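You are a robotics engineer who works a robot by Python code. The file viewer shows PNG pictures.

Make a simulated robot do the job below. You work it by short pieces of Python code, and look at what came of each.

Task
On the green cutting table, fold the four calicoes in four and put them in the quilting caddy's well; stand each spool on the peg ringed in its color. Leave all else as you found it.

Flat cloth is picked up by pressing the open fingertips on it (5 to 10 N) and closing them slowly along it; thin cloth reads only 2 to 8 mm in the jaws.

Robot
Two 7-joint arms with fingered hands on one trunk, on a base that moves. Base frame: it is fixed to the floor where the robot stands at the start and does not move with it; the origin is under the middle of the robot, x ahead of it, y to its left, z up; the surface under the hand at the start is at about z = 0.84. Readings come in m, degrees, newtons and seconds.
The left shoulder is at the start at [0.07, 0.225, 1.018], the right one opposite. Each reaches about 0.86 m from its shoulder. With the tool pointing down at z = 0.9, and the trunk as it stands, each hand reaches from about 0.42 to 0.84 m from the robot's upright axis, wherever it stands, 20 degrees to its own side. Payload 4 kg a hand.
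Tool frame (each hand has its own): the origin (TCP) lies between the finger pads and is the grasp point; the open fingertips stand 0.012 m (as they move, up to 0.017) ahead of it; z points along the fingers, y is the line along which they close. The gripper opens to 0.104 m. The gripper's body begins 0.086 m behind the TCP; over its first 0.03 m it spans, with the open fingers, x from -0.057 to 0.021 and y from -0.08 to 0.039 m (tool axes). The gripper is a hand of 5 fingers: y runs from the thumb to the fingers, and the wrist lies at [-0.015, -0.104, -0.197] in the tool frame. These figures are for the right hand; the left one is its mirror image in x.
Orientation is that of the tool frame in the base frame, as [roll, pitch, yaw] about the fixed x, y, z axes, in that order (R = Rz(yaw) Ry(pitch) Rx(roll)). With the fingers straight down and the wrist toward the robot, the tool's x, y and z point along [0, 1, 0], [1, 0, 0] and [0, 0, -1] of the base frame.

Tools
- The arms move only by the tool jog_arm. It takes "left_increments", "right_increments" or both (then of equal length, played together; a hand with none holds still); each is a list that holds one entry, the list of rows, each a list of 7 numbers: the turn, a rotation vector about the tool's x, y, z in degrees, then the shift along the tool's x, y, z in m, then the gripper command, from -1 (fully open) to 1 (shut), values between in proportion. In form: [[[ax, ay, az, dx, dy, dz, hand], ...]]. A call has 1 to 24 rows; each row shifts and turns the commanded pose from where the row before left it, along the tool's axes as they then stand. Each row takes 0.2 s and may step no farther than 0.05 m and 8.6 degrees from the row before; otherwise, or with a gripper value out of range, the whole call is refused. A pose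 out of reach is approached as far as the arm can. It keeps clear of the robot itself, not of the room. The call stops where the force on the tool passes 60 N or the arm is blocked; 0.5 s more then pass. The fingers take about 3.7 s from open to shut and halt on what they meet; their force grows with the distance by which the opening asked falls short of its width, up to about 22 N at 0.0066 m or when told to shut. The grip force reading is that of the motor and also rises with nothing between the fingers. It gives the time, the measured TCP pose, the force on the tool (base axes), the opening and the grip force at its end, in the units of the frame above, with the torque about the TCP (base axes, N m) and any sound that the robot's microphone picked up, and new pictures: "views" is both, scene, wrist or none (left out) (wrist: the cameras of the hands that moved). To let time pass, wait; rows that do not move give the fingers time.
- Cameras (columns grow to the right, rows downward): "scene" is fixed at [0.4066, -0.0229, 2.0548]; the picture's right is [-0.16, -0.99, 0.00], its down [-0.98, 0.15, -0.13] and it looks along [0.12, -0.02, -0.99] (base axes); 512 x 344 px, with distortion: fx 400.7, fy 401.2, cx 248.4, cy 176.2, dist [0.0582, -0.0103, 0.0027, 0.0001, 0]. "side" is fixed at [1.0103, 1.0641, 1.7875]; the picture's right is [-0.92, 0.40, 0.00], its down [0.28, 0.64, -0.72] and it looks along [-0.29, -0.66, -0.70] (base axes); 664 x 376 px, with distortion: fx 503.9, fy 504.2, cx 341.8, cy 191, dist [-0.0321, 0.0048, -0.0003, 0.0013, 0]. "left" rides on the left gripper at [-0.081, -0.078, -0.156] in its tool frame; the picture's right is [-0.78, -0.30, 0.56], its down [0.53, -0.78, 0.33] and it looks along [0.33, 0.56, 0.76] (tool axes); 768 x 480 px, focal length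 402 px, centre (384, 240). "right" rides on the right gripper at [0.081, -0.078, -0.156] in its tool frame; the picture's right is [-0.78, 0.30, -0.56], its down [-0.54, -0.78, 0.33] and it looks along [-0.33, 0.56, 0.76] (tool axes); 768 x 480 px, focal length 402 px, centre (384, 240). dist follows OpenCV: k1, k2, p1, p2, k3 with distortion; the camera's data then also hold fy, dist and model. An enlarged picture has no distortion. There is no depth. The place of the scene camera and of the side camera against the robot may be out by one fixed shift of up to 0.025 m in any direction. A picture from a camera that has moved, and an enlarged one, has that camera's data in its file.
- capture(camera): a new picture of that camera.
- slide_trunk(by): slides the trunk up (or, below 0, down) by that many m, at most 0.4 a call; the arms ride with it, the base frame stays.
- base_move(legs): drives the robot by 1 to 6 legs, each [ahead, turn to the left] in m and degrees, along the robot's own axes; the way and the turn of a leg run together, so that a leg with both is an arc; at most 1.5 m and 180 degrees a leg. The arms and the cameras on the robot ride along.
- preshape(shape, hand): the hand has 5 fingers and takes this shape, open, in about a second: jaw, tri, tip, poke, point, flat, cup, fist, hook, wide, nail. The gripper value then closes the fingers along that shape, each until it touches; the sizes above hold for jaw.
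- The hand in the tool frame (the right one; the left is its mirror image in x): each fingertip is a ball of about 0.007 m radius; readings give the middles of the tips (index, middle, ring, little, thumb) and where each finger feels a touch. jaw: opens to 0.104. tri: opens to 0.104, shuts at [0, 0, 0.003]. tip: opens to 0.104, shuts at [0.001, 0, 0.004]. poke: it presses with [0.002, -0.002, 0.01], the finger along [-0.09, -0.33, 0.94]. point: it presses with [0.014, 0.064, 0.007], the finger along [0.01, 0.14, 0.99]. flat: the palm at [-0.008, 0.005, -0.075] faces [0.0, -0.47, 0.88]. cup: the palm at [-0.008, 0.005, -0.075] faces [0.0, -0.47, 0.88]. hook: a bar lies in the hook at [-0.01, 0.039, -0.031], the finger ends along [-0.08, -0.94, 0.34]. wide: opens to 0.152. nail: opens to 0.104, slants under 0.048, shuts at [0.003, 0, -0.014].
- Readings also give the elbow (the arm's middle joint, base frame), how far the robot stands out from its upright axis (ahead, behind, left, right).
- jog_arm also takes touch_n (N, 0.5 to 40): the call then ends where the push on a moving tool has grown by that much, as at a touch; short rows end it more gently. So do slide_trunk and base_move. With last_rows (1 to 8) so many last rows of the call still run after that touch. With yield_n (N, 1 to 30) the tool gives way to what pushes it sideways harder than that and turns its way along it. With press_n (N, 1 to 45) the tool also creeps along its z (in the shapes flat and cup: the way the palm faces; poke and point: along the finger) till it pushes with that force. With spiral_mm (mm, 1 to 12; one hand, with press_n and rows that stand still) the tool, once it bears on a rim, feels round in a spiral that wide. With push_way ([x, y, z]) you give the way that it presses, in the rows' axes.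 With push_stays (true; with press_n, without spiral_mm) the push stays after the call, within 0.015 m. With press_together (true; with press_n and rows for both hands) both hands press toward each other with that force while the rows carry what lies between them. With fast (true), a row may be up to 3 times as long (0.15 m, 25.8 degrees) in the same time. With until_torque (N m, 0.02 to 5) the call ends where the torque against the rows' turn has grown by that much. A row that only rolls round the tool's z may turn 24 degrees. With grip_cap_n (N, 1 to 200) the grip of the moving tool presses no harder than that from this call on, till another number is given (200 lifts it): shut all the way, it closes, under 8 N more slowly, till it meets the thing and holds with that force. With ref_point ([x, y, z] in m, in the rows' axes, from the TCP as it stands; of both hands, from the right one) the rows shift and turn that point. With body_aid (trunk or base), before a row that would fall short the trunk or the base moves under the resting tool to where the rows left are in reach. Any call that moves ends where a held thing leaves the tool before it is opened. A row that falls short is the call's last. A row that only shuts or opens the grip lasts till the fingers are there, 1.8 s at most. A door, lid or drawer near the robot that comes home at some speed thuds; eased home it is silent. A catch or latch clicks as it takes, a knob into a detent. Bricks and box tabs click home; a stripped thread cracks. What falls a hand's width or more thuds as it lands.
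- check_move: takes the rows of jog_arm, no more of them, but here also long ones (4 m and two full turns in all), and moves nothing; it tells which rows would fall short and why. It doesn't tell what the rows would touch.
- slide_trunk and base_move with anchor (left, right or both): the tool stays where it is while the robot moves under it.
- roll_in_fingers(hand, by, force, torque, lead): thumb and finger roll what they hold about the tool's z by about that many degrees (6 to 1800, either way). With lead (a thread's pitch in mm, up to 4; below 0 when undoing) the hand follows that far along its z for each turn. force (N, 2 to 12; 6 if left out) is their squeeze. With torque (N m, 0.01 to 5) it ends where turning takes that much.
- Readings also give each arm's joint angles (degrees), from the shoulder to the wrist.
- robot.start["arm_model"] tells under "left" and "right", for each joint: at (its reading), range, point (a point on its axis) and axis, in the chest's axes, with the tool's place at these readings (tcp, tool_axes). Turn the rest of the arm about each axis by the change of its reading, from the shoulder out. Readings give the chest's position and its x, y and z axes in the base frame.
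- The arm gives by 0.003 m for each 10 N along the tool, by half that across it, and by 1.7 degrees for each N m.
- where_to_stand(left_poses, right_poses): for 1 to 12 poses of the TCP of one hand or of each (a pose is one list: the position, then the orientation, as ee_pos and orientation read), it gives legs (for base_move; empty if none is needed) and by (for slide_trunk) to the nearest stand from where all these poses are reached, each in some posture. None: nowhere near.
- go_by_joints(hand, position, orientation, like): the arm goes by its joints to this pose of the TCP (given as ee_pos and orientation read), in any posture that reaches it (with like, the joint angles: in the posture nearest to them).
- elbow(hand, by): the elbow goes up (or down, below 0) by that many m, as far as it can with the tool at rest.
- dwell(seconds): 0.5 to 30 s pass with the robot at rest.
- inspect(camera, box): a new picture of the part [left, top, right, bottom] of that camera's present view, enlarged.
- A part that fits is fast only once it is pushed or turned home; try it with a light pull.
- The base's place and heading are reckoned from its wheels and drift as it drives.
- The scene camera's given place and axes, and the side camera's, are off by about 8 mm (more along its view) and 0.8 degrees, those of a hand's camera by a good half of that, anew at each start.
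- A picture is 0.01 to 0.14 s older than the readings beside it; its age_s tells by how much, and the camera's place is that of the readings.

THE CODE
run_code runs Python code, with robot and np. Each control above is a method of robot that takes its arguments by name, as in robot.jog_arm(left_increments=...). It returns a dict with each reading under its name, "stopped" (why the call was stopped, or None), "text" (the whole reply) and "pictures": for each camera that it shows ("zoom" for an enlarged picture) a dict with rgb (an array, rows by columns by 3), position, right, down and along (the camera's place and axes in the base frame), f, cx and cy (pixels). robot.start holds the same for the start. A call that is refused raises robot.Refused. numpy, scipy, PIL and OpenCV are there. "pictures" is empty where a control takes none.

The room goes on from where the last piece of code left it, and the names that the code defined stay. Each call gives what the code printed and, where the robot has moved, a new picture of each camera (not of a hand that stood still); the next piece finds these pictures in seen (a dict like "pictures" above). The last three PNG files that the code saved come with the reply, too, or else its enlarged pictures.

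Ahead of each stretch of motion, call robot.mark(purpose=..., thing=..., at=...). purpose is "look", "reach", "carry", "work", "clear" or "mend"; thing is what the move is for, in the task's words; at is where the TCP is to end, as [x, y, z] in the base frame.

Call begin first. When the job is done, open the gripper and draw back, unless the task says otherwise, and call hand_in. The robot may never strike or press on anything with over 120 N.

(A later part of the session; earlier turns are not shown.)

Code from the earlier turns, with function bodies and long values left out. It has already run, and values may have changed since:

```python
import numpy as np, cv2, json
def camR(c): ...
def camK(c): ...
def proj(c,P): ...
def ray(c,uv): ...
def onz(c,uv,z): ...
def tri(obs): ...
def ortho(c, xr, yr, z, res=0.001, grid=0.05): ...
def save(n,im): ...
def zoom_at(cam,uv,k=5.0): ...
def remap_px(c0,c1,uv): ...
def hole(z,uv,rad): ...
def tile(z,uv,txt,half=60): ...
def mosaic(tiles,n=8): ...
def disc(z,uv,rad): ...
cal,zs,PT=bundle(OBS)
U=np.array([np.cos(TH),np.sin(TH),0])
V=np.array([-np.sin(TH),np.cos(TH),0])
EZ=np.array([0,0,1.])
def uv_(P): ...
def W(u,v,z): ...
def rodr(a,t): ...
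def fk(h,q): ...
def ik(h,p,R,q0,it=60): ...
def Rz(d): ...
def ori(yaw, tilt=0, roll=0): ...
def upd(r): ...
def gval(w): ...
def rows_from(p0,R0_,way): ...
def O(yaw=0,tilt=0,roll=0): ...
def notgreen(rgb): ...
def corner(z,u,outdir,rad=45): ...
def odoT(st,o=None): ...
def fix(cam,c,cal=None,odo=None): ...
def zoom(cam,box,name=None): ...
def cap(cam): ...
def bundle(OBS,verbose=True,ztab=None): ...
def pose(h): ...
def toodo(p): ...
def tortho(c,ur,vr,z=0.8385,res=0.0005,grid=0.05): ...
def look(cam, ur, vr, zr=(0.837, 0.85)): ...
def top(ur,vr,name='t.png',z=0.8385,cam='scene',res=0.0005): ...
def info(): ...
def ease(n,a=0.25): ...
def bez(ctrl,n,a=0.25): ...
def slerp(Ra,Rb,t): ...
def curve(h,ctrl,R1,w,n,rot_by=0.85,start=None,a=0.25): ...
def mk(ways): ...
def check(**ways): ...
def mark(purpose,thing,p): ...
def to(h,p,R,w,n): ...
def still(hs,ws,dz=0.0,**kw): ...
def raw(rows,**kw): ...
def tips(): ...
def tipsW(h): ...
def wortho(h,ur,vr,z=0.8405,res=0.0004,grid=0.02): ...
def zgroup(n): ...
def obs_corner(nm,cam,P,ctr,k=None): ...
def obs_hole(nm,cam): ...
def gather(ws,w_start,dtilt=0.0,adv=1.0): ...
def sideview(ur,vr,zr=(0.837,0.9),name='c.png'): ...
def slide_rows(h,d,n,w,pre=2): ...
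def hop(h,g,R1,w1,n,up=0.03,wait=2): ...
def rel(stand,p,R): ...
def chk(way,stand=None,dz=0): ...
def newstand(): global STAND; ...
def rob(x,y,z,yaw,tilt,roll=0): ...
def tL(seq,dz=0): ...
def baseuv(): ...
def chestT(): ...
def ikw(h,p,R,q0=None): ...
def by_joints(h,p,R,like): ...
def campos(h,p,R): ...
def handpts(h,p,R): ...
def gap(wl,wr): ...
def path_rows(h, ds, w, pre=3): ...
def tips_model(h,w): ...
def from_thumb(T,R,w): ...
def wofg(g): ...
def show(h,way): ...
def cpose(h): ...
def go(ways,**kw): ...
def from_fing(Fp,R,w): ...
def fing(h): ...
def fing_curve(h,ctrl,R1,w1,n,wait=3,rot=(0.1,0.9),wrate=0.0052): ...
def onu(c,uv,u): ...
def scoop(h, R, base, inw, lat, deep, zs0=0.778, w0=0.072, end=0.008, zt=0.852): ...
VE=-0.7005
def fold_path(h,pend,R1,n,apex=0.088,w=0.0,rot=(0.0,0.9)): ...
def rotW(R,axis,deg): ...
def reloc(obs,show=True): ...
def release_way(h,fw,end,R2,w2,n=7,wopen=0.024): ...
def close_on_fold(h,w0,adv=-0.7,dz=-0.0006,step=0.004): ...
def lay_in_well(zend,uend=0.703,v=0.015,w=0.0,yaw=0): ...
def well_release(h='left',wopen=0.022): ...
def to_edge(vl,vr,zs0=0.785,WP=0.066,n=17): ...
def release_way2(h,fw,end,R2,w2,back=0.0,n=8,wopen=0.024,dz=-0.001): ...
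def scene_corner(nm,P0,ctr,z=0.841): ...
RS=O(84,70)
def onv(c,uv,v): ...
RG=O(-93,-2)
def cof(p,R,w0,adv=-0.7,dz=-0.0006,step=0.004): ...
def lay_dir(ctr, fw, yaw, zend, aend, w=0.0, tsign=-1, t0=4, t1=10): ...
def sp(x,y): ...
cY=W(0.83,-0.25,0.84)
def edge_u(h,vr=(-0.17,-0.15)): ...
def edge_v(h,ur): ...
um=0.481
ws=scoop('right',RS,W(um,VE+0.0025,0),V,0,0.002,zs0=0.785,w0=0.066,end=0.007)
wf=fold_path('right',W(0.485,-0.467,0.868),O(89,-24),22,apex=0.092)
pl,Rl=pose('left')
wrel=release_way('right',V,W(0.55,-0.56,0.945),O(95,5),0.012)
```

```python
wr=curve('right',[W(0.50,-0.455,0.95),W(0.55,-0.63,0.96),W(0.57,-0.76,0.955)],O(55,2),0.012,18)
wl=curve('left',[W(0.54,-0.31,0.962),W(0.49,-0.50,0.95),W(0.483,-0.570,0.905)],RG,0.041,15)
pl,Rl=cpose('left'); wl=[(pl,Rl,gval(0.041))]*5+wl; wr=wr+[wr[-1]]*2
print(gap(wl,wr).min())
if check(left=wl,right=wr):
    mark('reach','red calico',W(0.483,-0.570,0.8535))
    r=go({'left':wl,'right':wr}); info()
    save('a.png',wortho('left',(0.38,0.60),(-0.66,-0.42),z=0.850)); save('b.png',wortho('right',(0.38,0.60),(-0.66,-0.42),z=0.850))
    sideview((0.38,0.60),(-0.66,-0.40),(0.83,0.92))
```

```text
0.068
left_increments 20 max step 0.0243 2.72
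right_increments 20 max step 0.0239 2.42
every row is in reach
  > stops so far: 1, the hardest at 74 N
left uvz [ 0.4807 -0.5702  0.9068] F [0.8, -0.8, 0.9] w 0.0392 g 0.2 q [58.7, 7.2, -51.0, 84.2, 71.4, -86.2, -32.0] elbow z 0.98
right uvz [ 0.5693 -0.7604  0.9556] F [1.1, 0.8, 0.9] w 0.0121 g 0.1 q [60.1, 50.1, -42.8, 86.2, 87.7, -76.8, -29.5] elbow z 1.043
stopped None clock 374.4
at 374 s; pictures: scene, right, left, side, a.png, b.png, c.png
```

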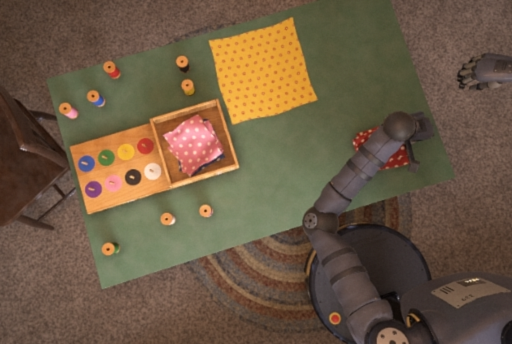

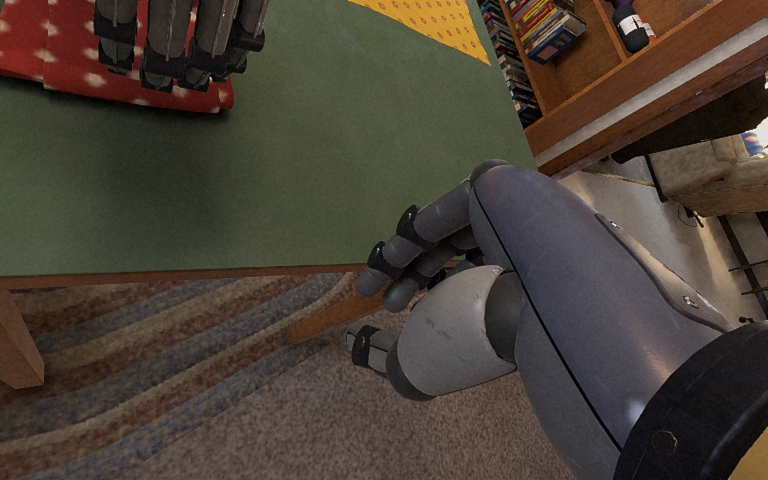

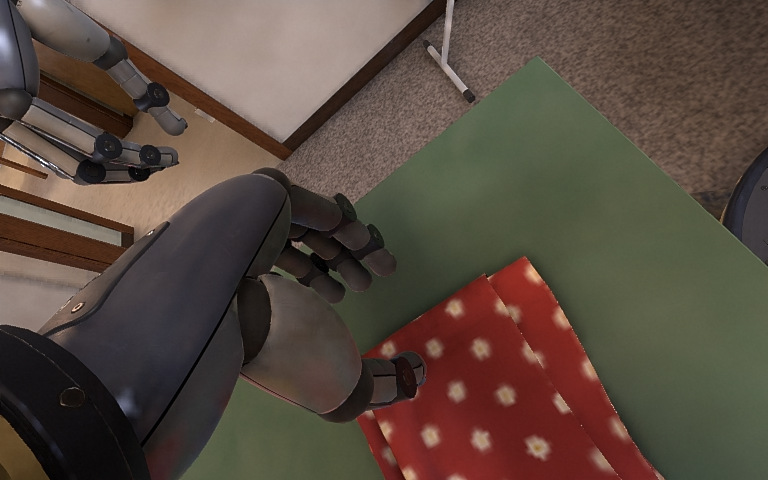

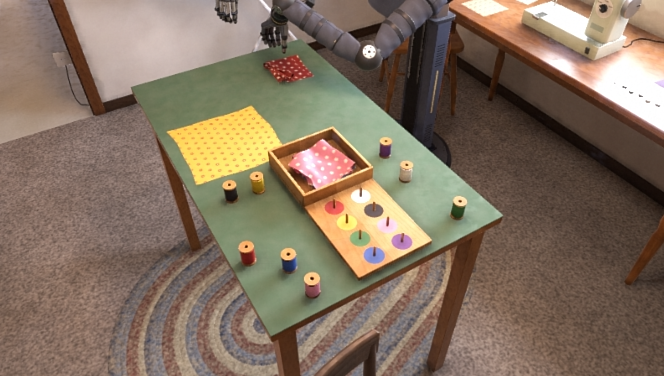

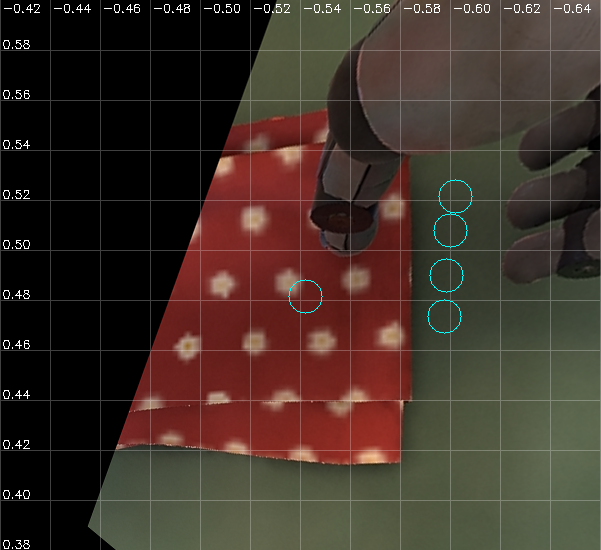

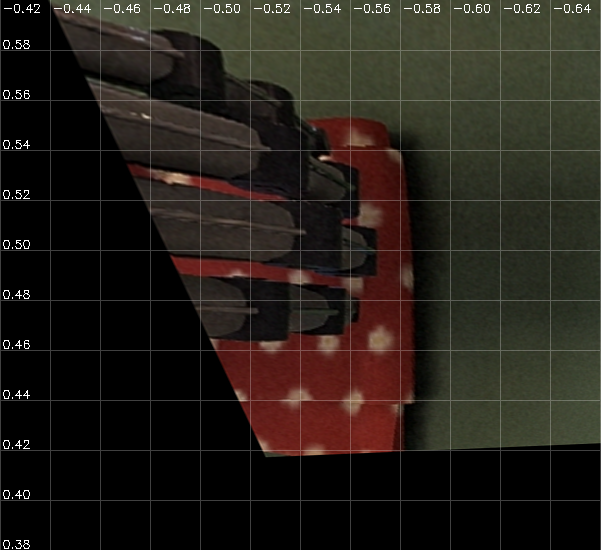

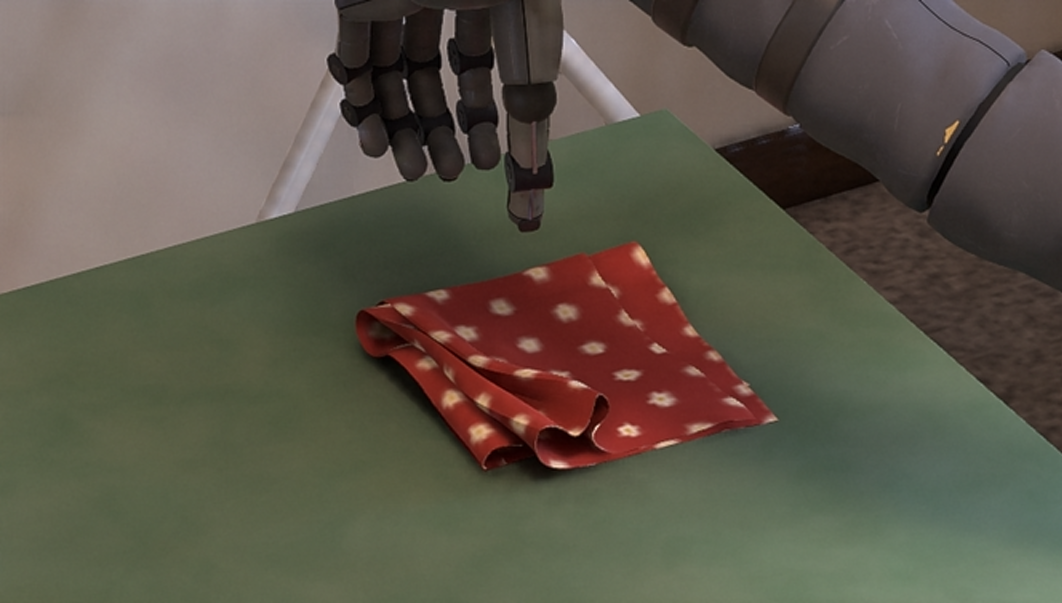

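```python
wd=[(W(0.484,-0.5755,z),RG,gval(0.041)) for z in(0.892,0.876,0.864,0.856,0.8535)]
wc=cof(wd[-1][0],RG,0.0405)
r=go({'left':wd+wc},grip_cap_n=200); info()
p,R=cpose('left')
mark('carry','red calico',W(0.54,0.03,1.05))
r=go({'left':[(p+EZ*z+V*dv,R,gval(0)) for z,dv in((0.0,0),(0.005,0.0),(0.014,0.002),(0.027,0.006),(0.042,0.012))]}); info()
sideview((0.38,0.60),(-0.66,-0.40),(0.83,0.92))
```

```text
> stops so far: 1, the hardest at 74 N
left uvz [ 0.4847 -0.5616  0.8538] F [-1.3, -3.9, 2.1] w 0.0084 g 22.2 q [54.2, 8.5, -52.8, 82.2, 69.2, -82.0, -36.7] elbow z 0.958
right uvz [ 0.5691 -0.7603  0.9557] F [1.1, 0.3, 0.4] w 0.0121 g 0.1 q [60.1, 50.1, -42.8, 86.2, 87.7, -76.8, -29.5] elbow z 1.043
stopped None clock 378.1
  > stops so far: 1, the hardest at 74 N
left uvz [ 0.4844 -0.5491  0.8951] F [-0.8, -0.9, -1.4] w 0.0081 g 22.1 q [57.3, 9.8, -50.6, 85.3, 71.7, -86.2, -33.9] elbow z 0.974
right uvz [ 0.5694 -0.7602  0.9557] F [1.2, 0.3, 0.5] w 0.0121 g 0.0 q [60.1, 50.1, -42.8, 86.2, 87.7, -76.8, -29.5] elbow z 1.043
stopped None clock 379.6
at 380 s; pictures: scene, left, side, c.png
```

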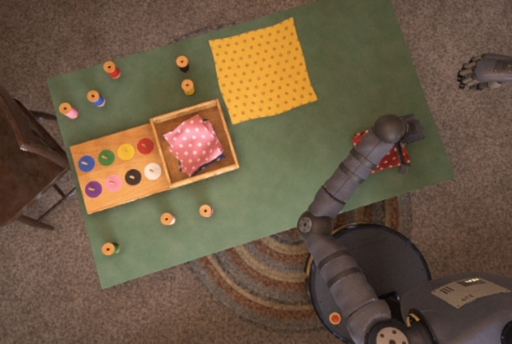

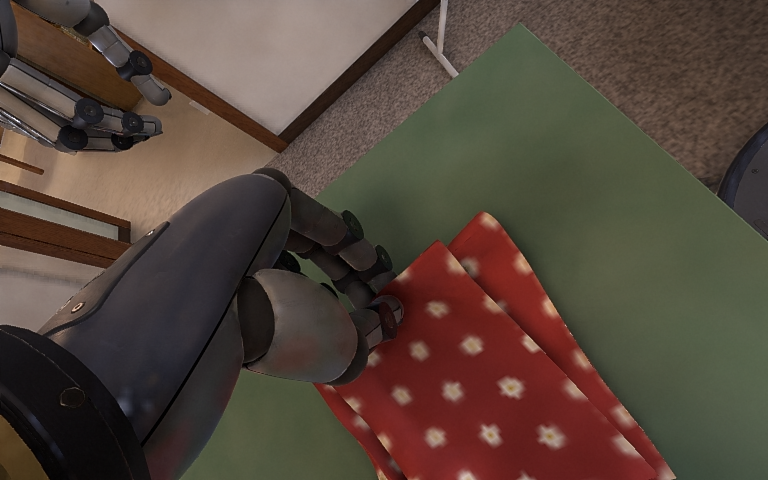

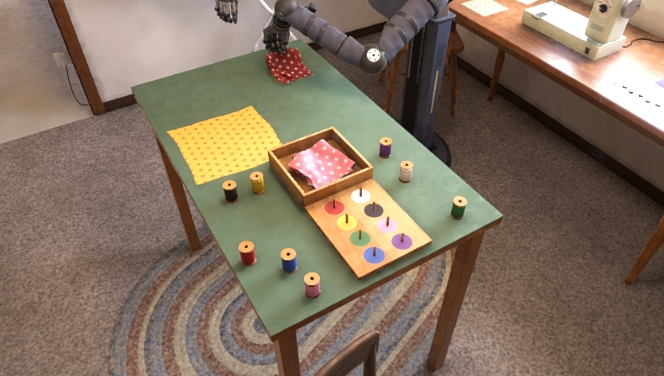

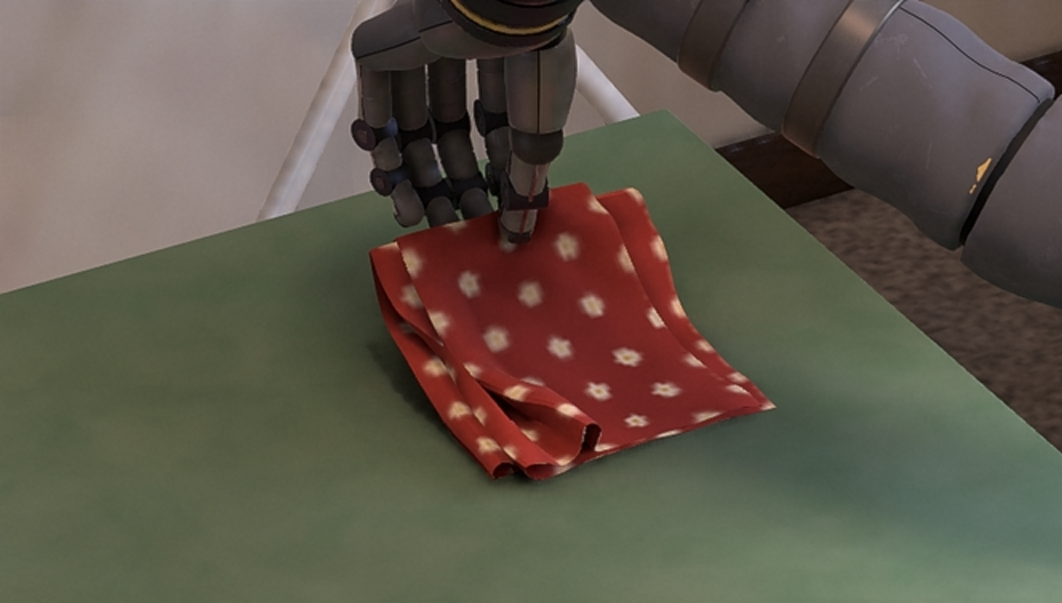

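```python
wl=curve('left',[W(0.484,-0.50,1.04),W(0.47,-0.36,1.07),W(0.44,-0.10,1.06),W(0.425,0.025,1.058)],O(0,-3),0.0,24,a=0.2)
if check(left=wl):
    r=go({'left':wl}); info()
    r=upd(robot.base_move(legs=[[0.123,-0.2]])); print(r['stopped'],r['text'].split('\n')[-1]); newstand(); info(); print(baseuv())
    obs=[obs_corner('yNL','left',PT['yNL'],cY),obs_hole('yellow','left'),obs_hole('black','left'),obs_hole('purple','left'),obs_corner('yFR','right',PT['yFR'],cY),obs_corner('yNR','right',PT['yNR'],cY)]
    reloc(obs); print(baseuv(), edge_v('right',(0.66,0.72)))
    sideview((0.45,0.78),(-0.12,0.15),(0.85,1.06)); save('b.png',cap('left')['rgb'])
```

```text
left_increments 24 max step 0.0312 4.56
every row is in reach
  > stops so far: 1, the hardest at 74 N
left uvz [0.4267 0.0257 1.056 ] F [0.8, -3.5, -0.4] w 0.0081 g 21.6 q [11.9, 76.6, 21.9, 101.4, 77.8, -91.5, 6.1] elbow z 1.076
right uvz [ 0.5693 -0.7601  0.9556] F [0.9, 0.5, 0.9] w 0.0121 g 0.0 q [60.1, 50.2, -42.8, 86.2, 87.8, -76.8, -29.5] elbow z 1.043
stopped None clock 385.4
None stops so far: 1, the hardest at 74 N
left uvz [0.5524 0.0244 1.0562] F [1.0, -1.4, -0.9] w 0.0081 g 22.2 q [12.0, 76.8, 21.6, 101.3, 78.1, -91.6, 6.3] elbow z 1.078
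right uvz [ 0.6941 -0.761   0.956 ] F [-0.7, 1.3, 0.9] w 0.0121 g 0.1 q [60.1, 50.2, -42.8, 86.2, 87.8, -76.8, -29.5] elbow z 1.043
stopped None clock 387.3
(array([ 0.0995, -0.4915]), np.float64(-0.5229369777891462))
odo change mm/deg [-0.2  -6.9   0.38] res mm [-0.   0.1  0.2  0.2  0.3  0.   0.9 -0.4]
(array([ 0.0984, -0.4983]), np.float64(-0.14770878568026724)) -0.7037
at 389 s; pictures: scene, right, left, side, m.png, c.png, b.png
```

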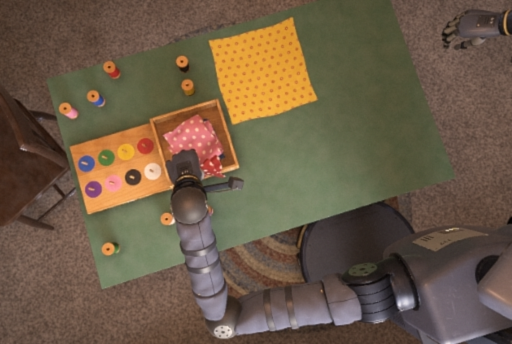

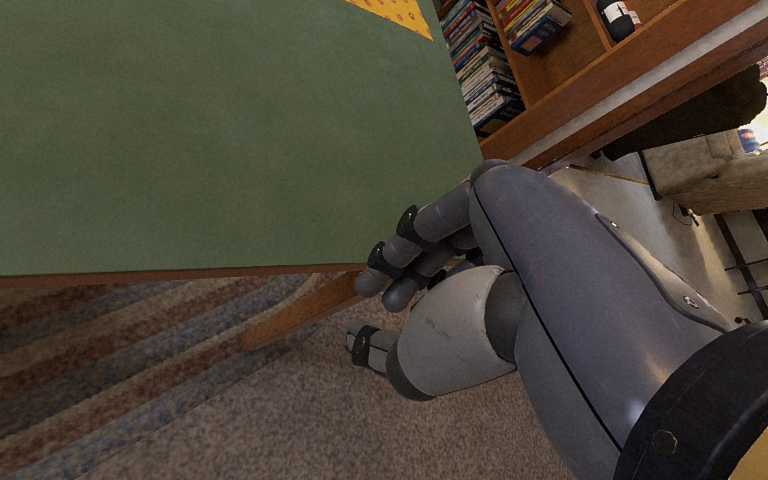

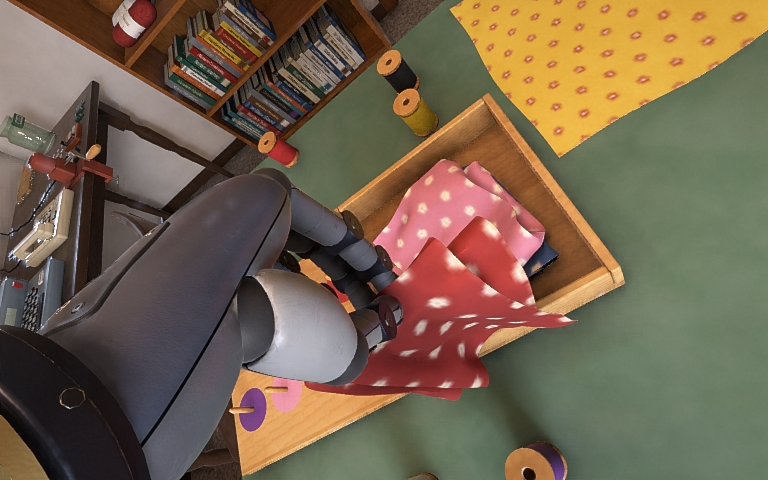

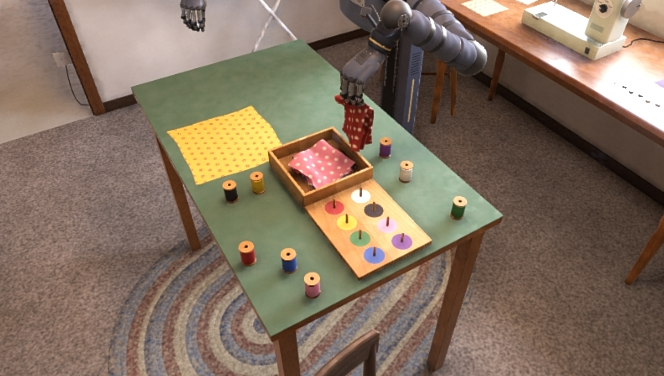

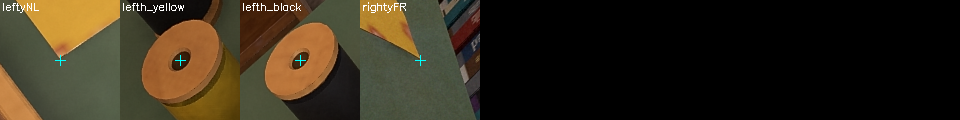

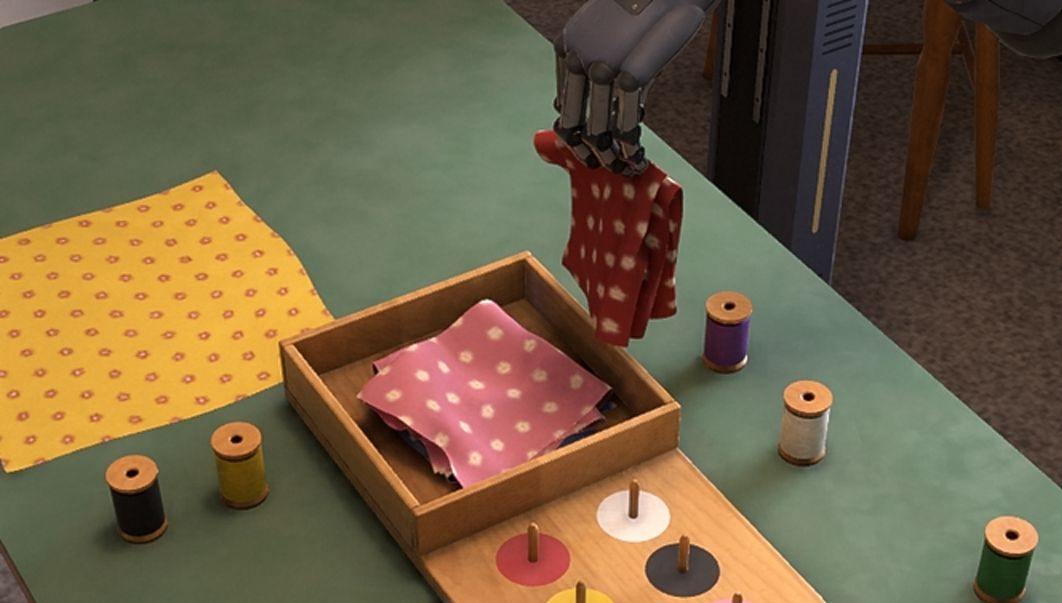

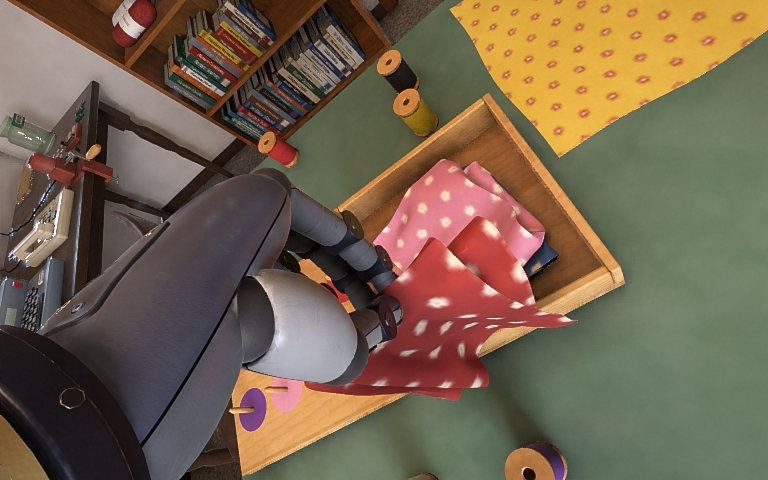

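```python
prof=[(0.553,1.046,-4),(0.558,1.030,-5),(0.568,1.012,-6),(0.583,0.994,-7),(0.601,0.978,-8),(0.620,0.963,-9),(0.639,0.949,-10),(0.657,0.937,-11),(0.674,0.926,-12),(0.689,0.916,-12),(0.701,0.908,-12),(0.709,0.903,-12),(0.712,0.901,-12)]
wl=[(W(u,0.020+0.009*min(1,(i+1)/4),z),O(0,t),gval(0)) for i,(u,z,t) in enumerate(prof)]
if check(left=wl):
    mark('carry','red calico',wl[-1][0])
    r=go({'left':wl}); info()
    sideview((0.54,0.80),(-0.10,0.14),(0.85,0.95))
    save('a.png',wortho('left',(0.54,0.80),(-0.11,0.14),z=0.885))
```

```text
left_increments 13 max step 0.0242 1.0
every row is in reach
  > stops so far: 1, the hardest at 74 N
left uvz [0.7129 0.0287 0.9004] F [-1.8, -2.9, 1.4] w 0.0081 g 22.3 q [56.1, 50.1, -25.7, 58.2, 55.3, -82.3, -9.8] elbow z 1.034
right uvz [ 0.6954 -0.764   0.9556] F [-0.6, 1.1, 1.1] w 0.0121 g 0.0 q [60.1, 50.2, -42.8, 86.2, 87.8, -76.8, -29.5] elbow z 1.043
stopped None clock 391.7
at 392 s; pictures: scene, left, side, c.png, a.png
```

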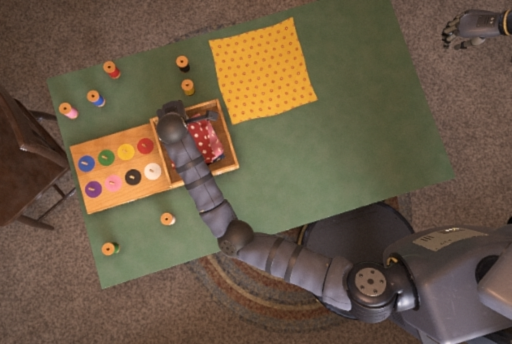

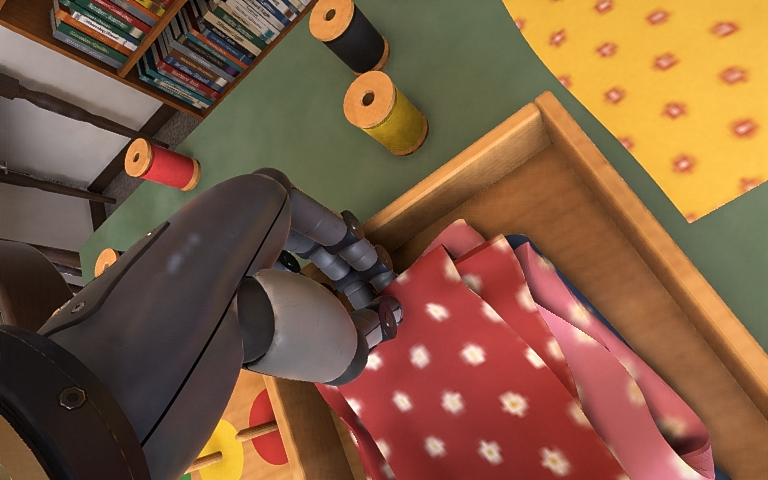

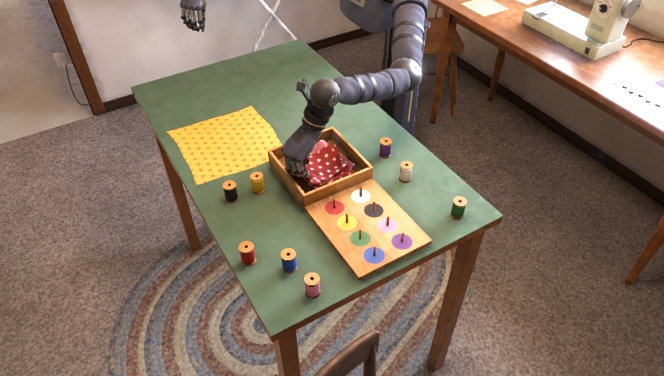

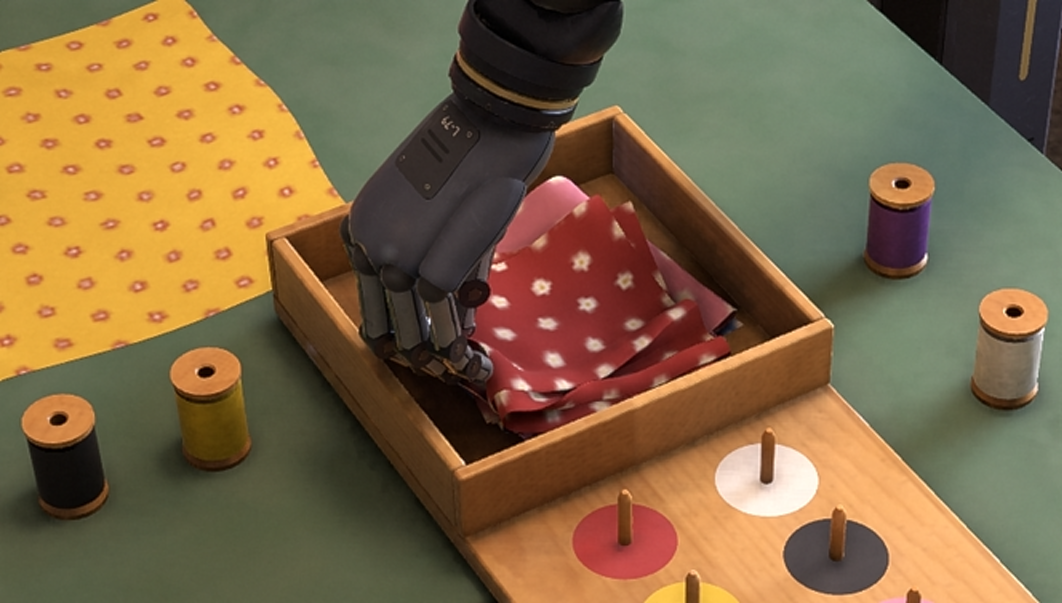

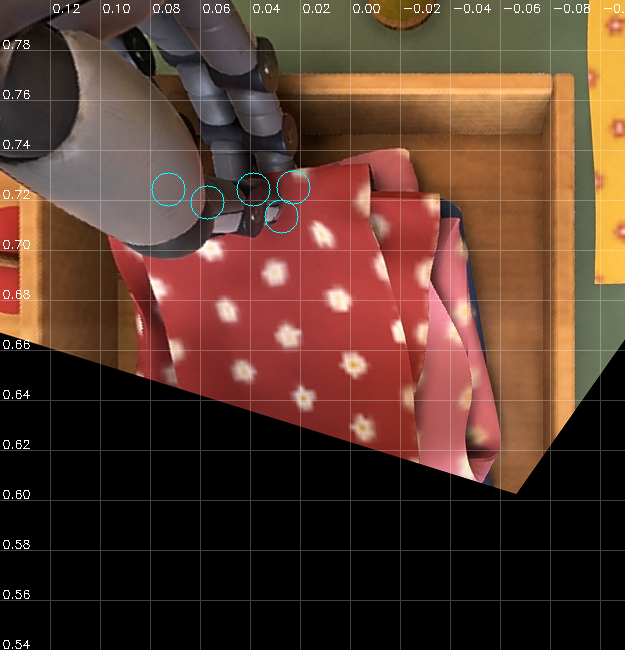

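```python
p,R=cpose('left'); wo=0.022
wrel=[(p-EZ*0.003,R,gval(wo))]*3+[(p+U*a+EZ*b,rotW(R,V,-t),gval(wo)) for a,b,t in((0.001,0.002,1),(0.005,0.010,3),(0.010,0.021,6),(0.015,0.035,8))]
RY={'left':O(-22,-4,-6),'right':O(26,-4,7)}
PY={'left':W(0.757,-0.150,0.857),'right':W(0.757,-0.345,0.857)}
wl=wrel+curve('left',[wrel[-1][0]+EZ*0.03,W(0.75,-0.10,0.965),PY['left']+EZ*0.07],RY['left'],0.012,10,rot_by=1.0,start=wrel[-1][:2],a=0.15)
wr=curve('right',[W(0.73,-0.55,0.96),PY['right']+EZ*0.07],RY['right'],0.012,17)
print(gap(wl,wr).min())
mark('clear','red calico',wl[-1][0])
if check(left=wl+[(PY['left'],RY['left'],0)],right=wr+[(PY['right'],RY['right'],0)]) or True:
    print(chk({'left':[(PY['left'],RY['left'])],'right':[(PY['right'],RY['right'])]}))
```

```text
0.078
left_increments 18 max step 0.07 3.0
right_increments 18 max step 0.07 2.13
every row is in reach
every row is in reach
at 392 s; pictures: scene, side
```

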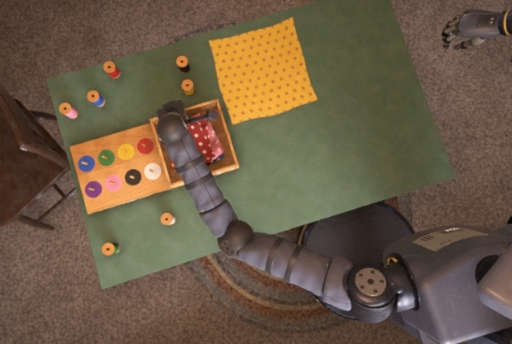

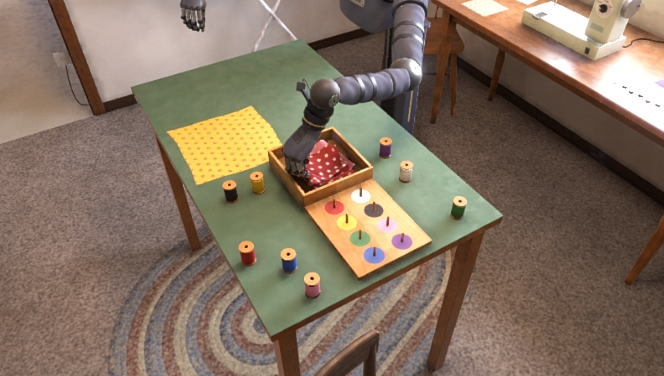

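```python
def box_gap(h,way,ur,vr,zr):
    m=[]
    for p,R,*_ in way:
        A,ra=handpts(h,p,R); Q=np.c_[A@U,A@V,A[:,2]]; lo=np.array([ur[0],vr[0],zr[0]]); hi=np.array([ur[1],vr[1],zr[1]])
        m.append((np.linalg.norm(Q-np.clip(Q,lo,hi),axis=1)-ra).min())
    return np.round(m,3)
print(box_gap('left',wl[7:]+[(PY['left'],RY['left'])],(0.555,0.764),(-0.087,0.123),(0.84,0.897)))
r=go({'left':wl,'right':wr}); info()
sideview((0.54,0.80),(-0.10,0.14),(0.85,0.95))
top((0.53,0.80),(-0.12,0.15),z=0.885,res=0.0004)
```

```text
[0.022 0.031 0.034 0.035 0.034 0.031 0.028 0.032 0.04  0.045 0.018]
  > stops so far: 1, the hardest at 74 N
left uvz [ 0.7561 -0.1494  0.9272] F [-0.3, -0.6, -0.2] w 0.013 g 0.1 q [56.7, 39.2, -26.0, 68.9, 61.3, -83.2, -12.4] elbow z 1.012
right uvz [ 0.7563 -0.3459  0.9269] F [2.7, -0.5, 1.4] w 0.0121 g 0.0 q [80.2, -8.8, -71.5, 46.2, 59.5, -65.3, 30.2] elbow z 1.092
stopped None clock 395.7
at 396 s; pictures: scene, right, left, side, c.png, t.png
```

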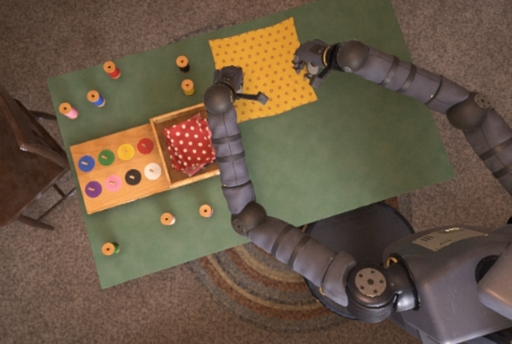

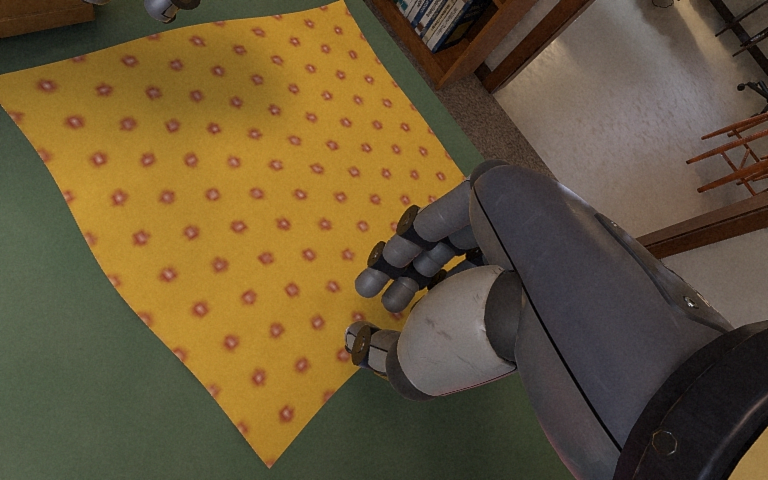

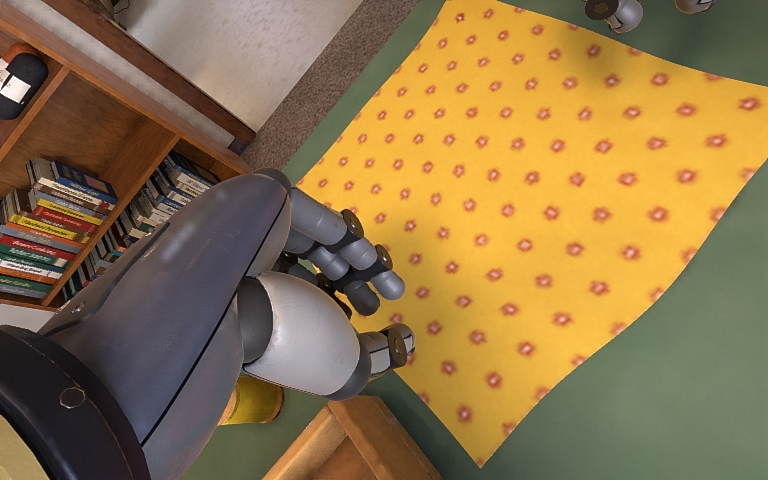

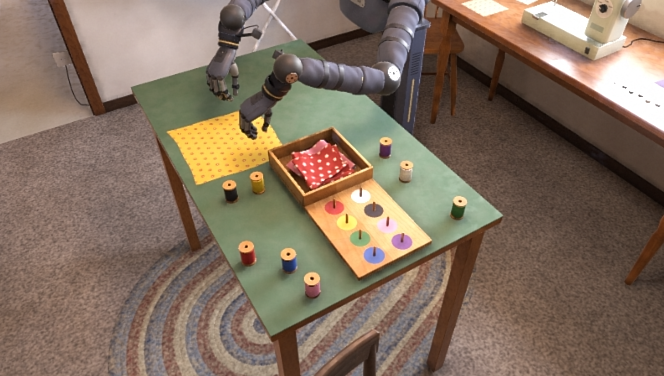

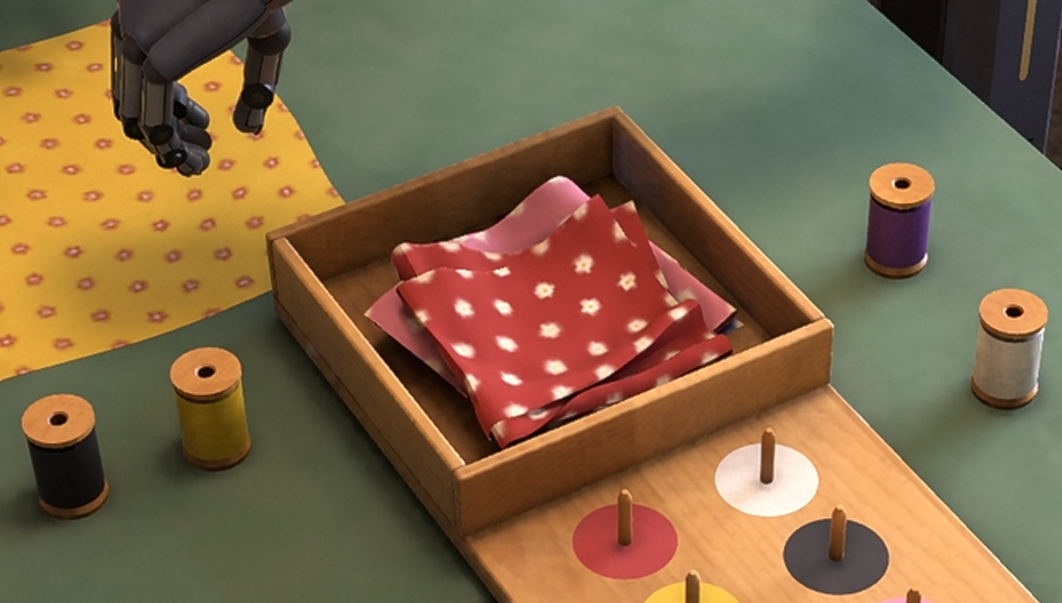

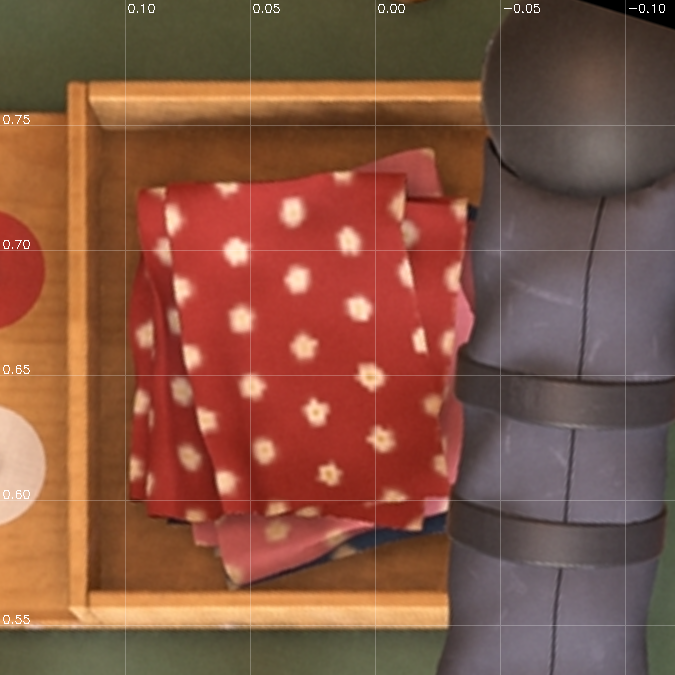

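```python
RY={'left':O(-24,-7,-7),'right':O(26,-7,7)}
PY={'left':W(0.757,-0.148,0.8505),'right':W(0.757,-0.336,0.8505)}
ways={h:curve(h,[PY[h]+EZ*0.03,PY[h]+EZ*0.007],RY[h],0.012,6,rot_by=0.8)+[(PY[h]+EZ*0.003,RY[h],gval(0.012)),(PY[h],RY[h],gval(0.012))] for h in RY}
print(gap(ways['left'],ways['right']).min(), box_gap('left',ways['left'],(0.555,0.764),(-0.087,0.123),(0.84,0.897)))
mark('reach','yellow calico',PY['left'])
r=go(ways); info()
D,e=bez([np.zeros(3),W(-0.075,-0.14,0),W(-0.14,-0.345,0),W(-0.225,-0.349,0)],24,0.2)
drag={h:[(PY[h]+d,RY[h],gval(0.012)) for d in D] for h in RY}
print(check(**drag), box_gap('left',drag['left'][:8],(0.555,0.764),(-0.087,0.123),(0.84,0.897)))
```

```text
0.069 [0.041 0.033 0.025 0.02  0.018 0.018 0.017 0.014]
  > stops so far: 1, the hardest at 74 N
left uvz [ 0.7578 -0.1486  0.8536] F [0.3, -0.2, 5.2] w 0.0132 g 0.0 q [53.1, 36.4, -26.9, 60.7, 61.9, -77.9, -19.7] elbow z 0.992
right uvz [ 0.7579 -0.3354  0.8536] F [1.3, 2.0, 5.7] w 0.0121 g 0.1 q [79.0, -14.7, -84.2, 32.5, 70.2, -55.1, 26.5] elbow z 1.082
stopped None clock 397.8
left_increments 24 max step 0.0208 0.77
right_increments 24 max step 0.0208 0.59
every row is in reach
True [0.017 0.024 0.034 0.048 0.065 0.082 0.1   0.118]
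at 398 s; pictures: scene, right, left, side
```

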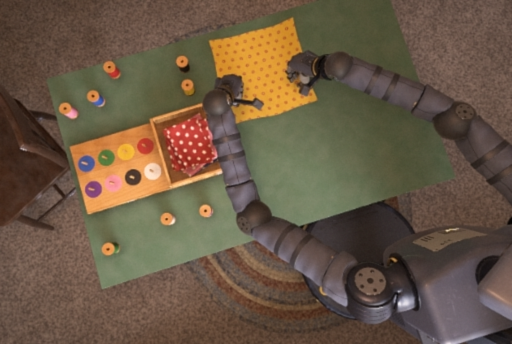

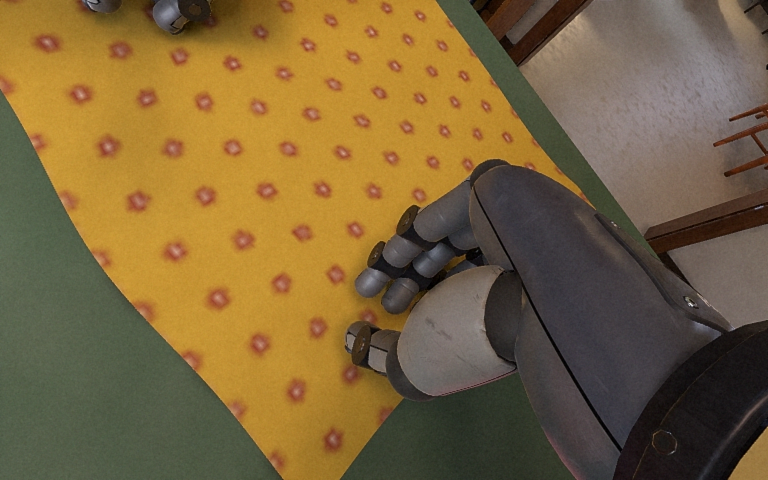

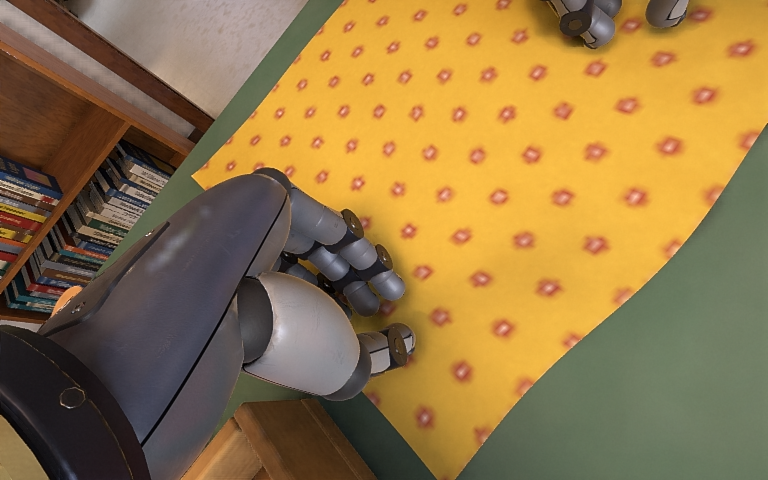

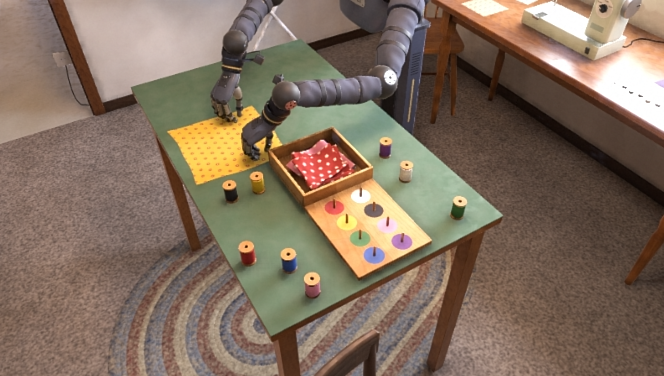

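```python
D,e=bez([np.zeros(3),W(-0.075,-0.13,0),W(-0.13,-0.345,0),W(-0.225,-0.349,0)],36,0.15)
drag={h:[(PY[h]+d-EZ*0.0005,RY[h],gval(0.012)) for d in D] for h in RY}
mark('work','yellow calico',drag['left'][-1][0])
r=go({h:w[:18] for h,w in drag.items()}); info()
top((0.52,0.92),(-0.64,-0.20),z=0.841,res=0.0006)
```

```text
> left_touch: [-, [0.0155, 0.0102, 0.0122], -, -, -]
  > stops so far: 1, the hardest at 74 N
left uvz [ 0.6657 -0.3405  0.8545] F [-0.6, 2.0, 8.8] w 0.013 g 0.0 q [42.1, 31.6, -35.0, 98.4, 48.8, -84.0, 16.1] elbow z 0.938
right uvz [ 0.6657 -0.5276  0.8547] F [2.0, 2.2, 7.3] w 0.0121 g 0.0 q [77.3, 29.6, -87.6, 93.9, 62.6, -60.0, 46.0] elbow z 1.076
stopped None clock 401.8
at 402 s; pictures: scene, right, left, side, t.png
```

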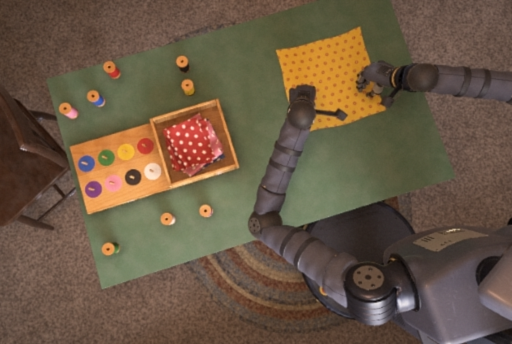

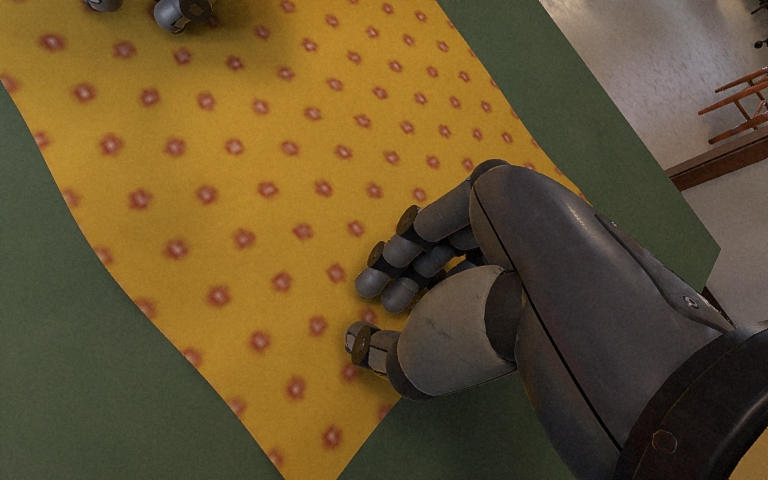

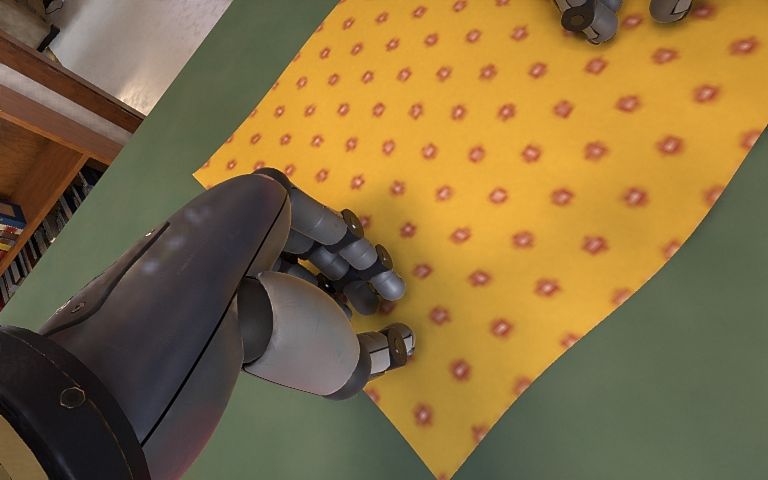

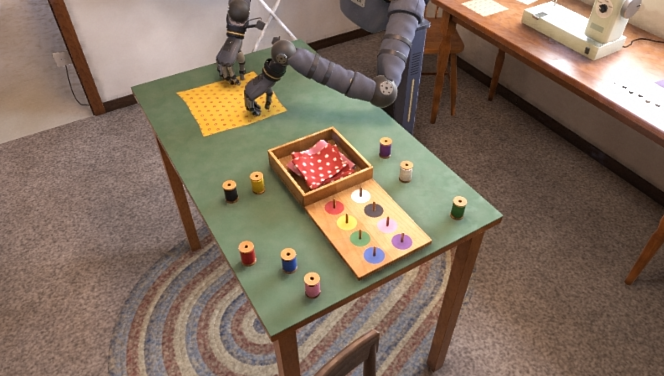

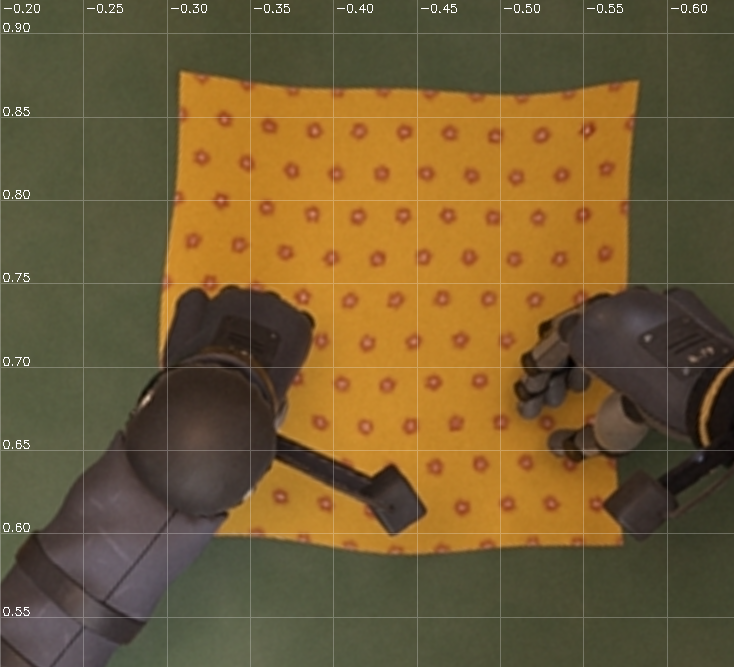

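```python
rest={h:[(p+V*0.003*(i+1)/18,R,g_) for i,(p,R,g_) in enumerate(w[18:])] for h,w in drag.items()}
for h in rest:
    p,R,g_=rest[h][-1]; rest[h]+=[(p+EZ*0.005,R,g_),(p+EZ*0.011,R,g_)]
r=go(rest); info()
top((0.42,0.80),(-0.78,-0.42),z=0.841,res=0.0006)
cY2=W(0.60,-0.59,0.841)
o1=scene_corner('yFL2',W(0.744,-0.462,0.841),cY2)
save('a.png',mosaic([tile(o1[2],o1[3],'s')]))
```

```text
STOPPED stopped in row 17 (left hand): the arm was blocked (forearm on something outside); the commanded pose is now the measured one
  > the left forearm leant on something, up to 65 N
  > hardest press of base, trunk or arm so far: 64 N
  > stops so far: 2, the hardest at 74 N
  > stopped in row 17 (left hand): the arm was blocked (forearm on something outside); the commanded pose is now the measured one
left uvz [ 0.5571 -0.488   0.8585] F [-1.8, -1.9, 0.3] w 0.0132 g 0.1 q [40.5, 20.1, -50.3, 117.2, 33.1, -94.7, 42.1] elbow z 0.91
right uvz [ 0.551  -0.6803  0.8551] F [2.4, 0.4, 0.8] w 0.0121 g 0.0 q [72.7, 63.4, -86.7, 123.6, 62.4, -56.5, 42.4] elbow z 1.093
stopped stopped in row 17 (left hand): the arm was blocked (forearm on something outside); the commanded pose is now the measured one clock 406.3
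yFL2 [ 0.7704 -0.4724]
at 406 s; hardest press of base, trunk or arm so far: 64 N; pictures: scene, right, left, side, t.png, a.png
```

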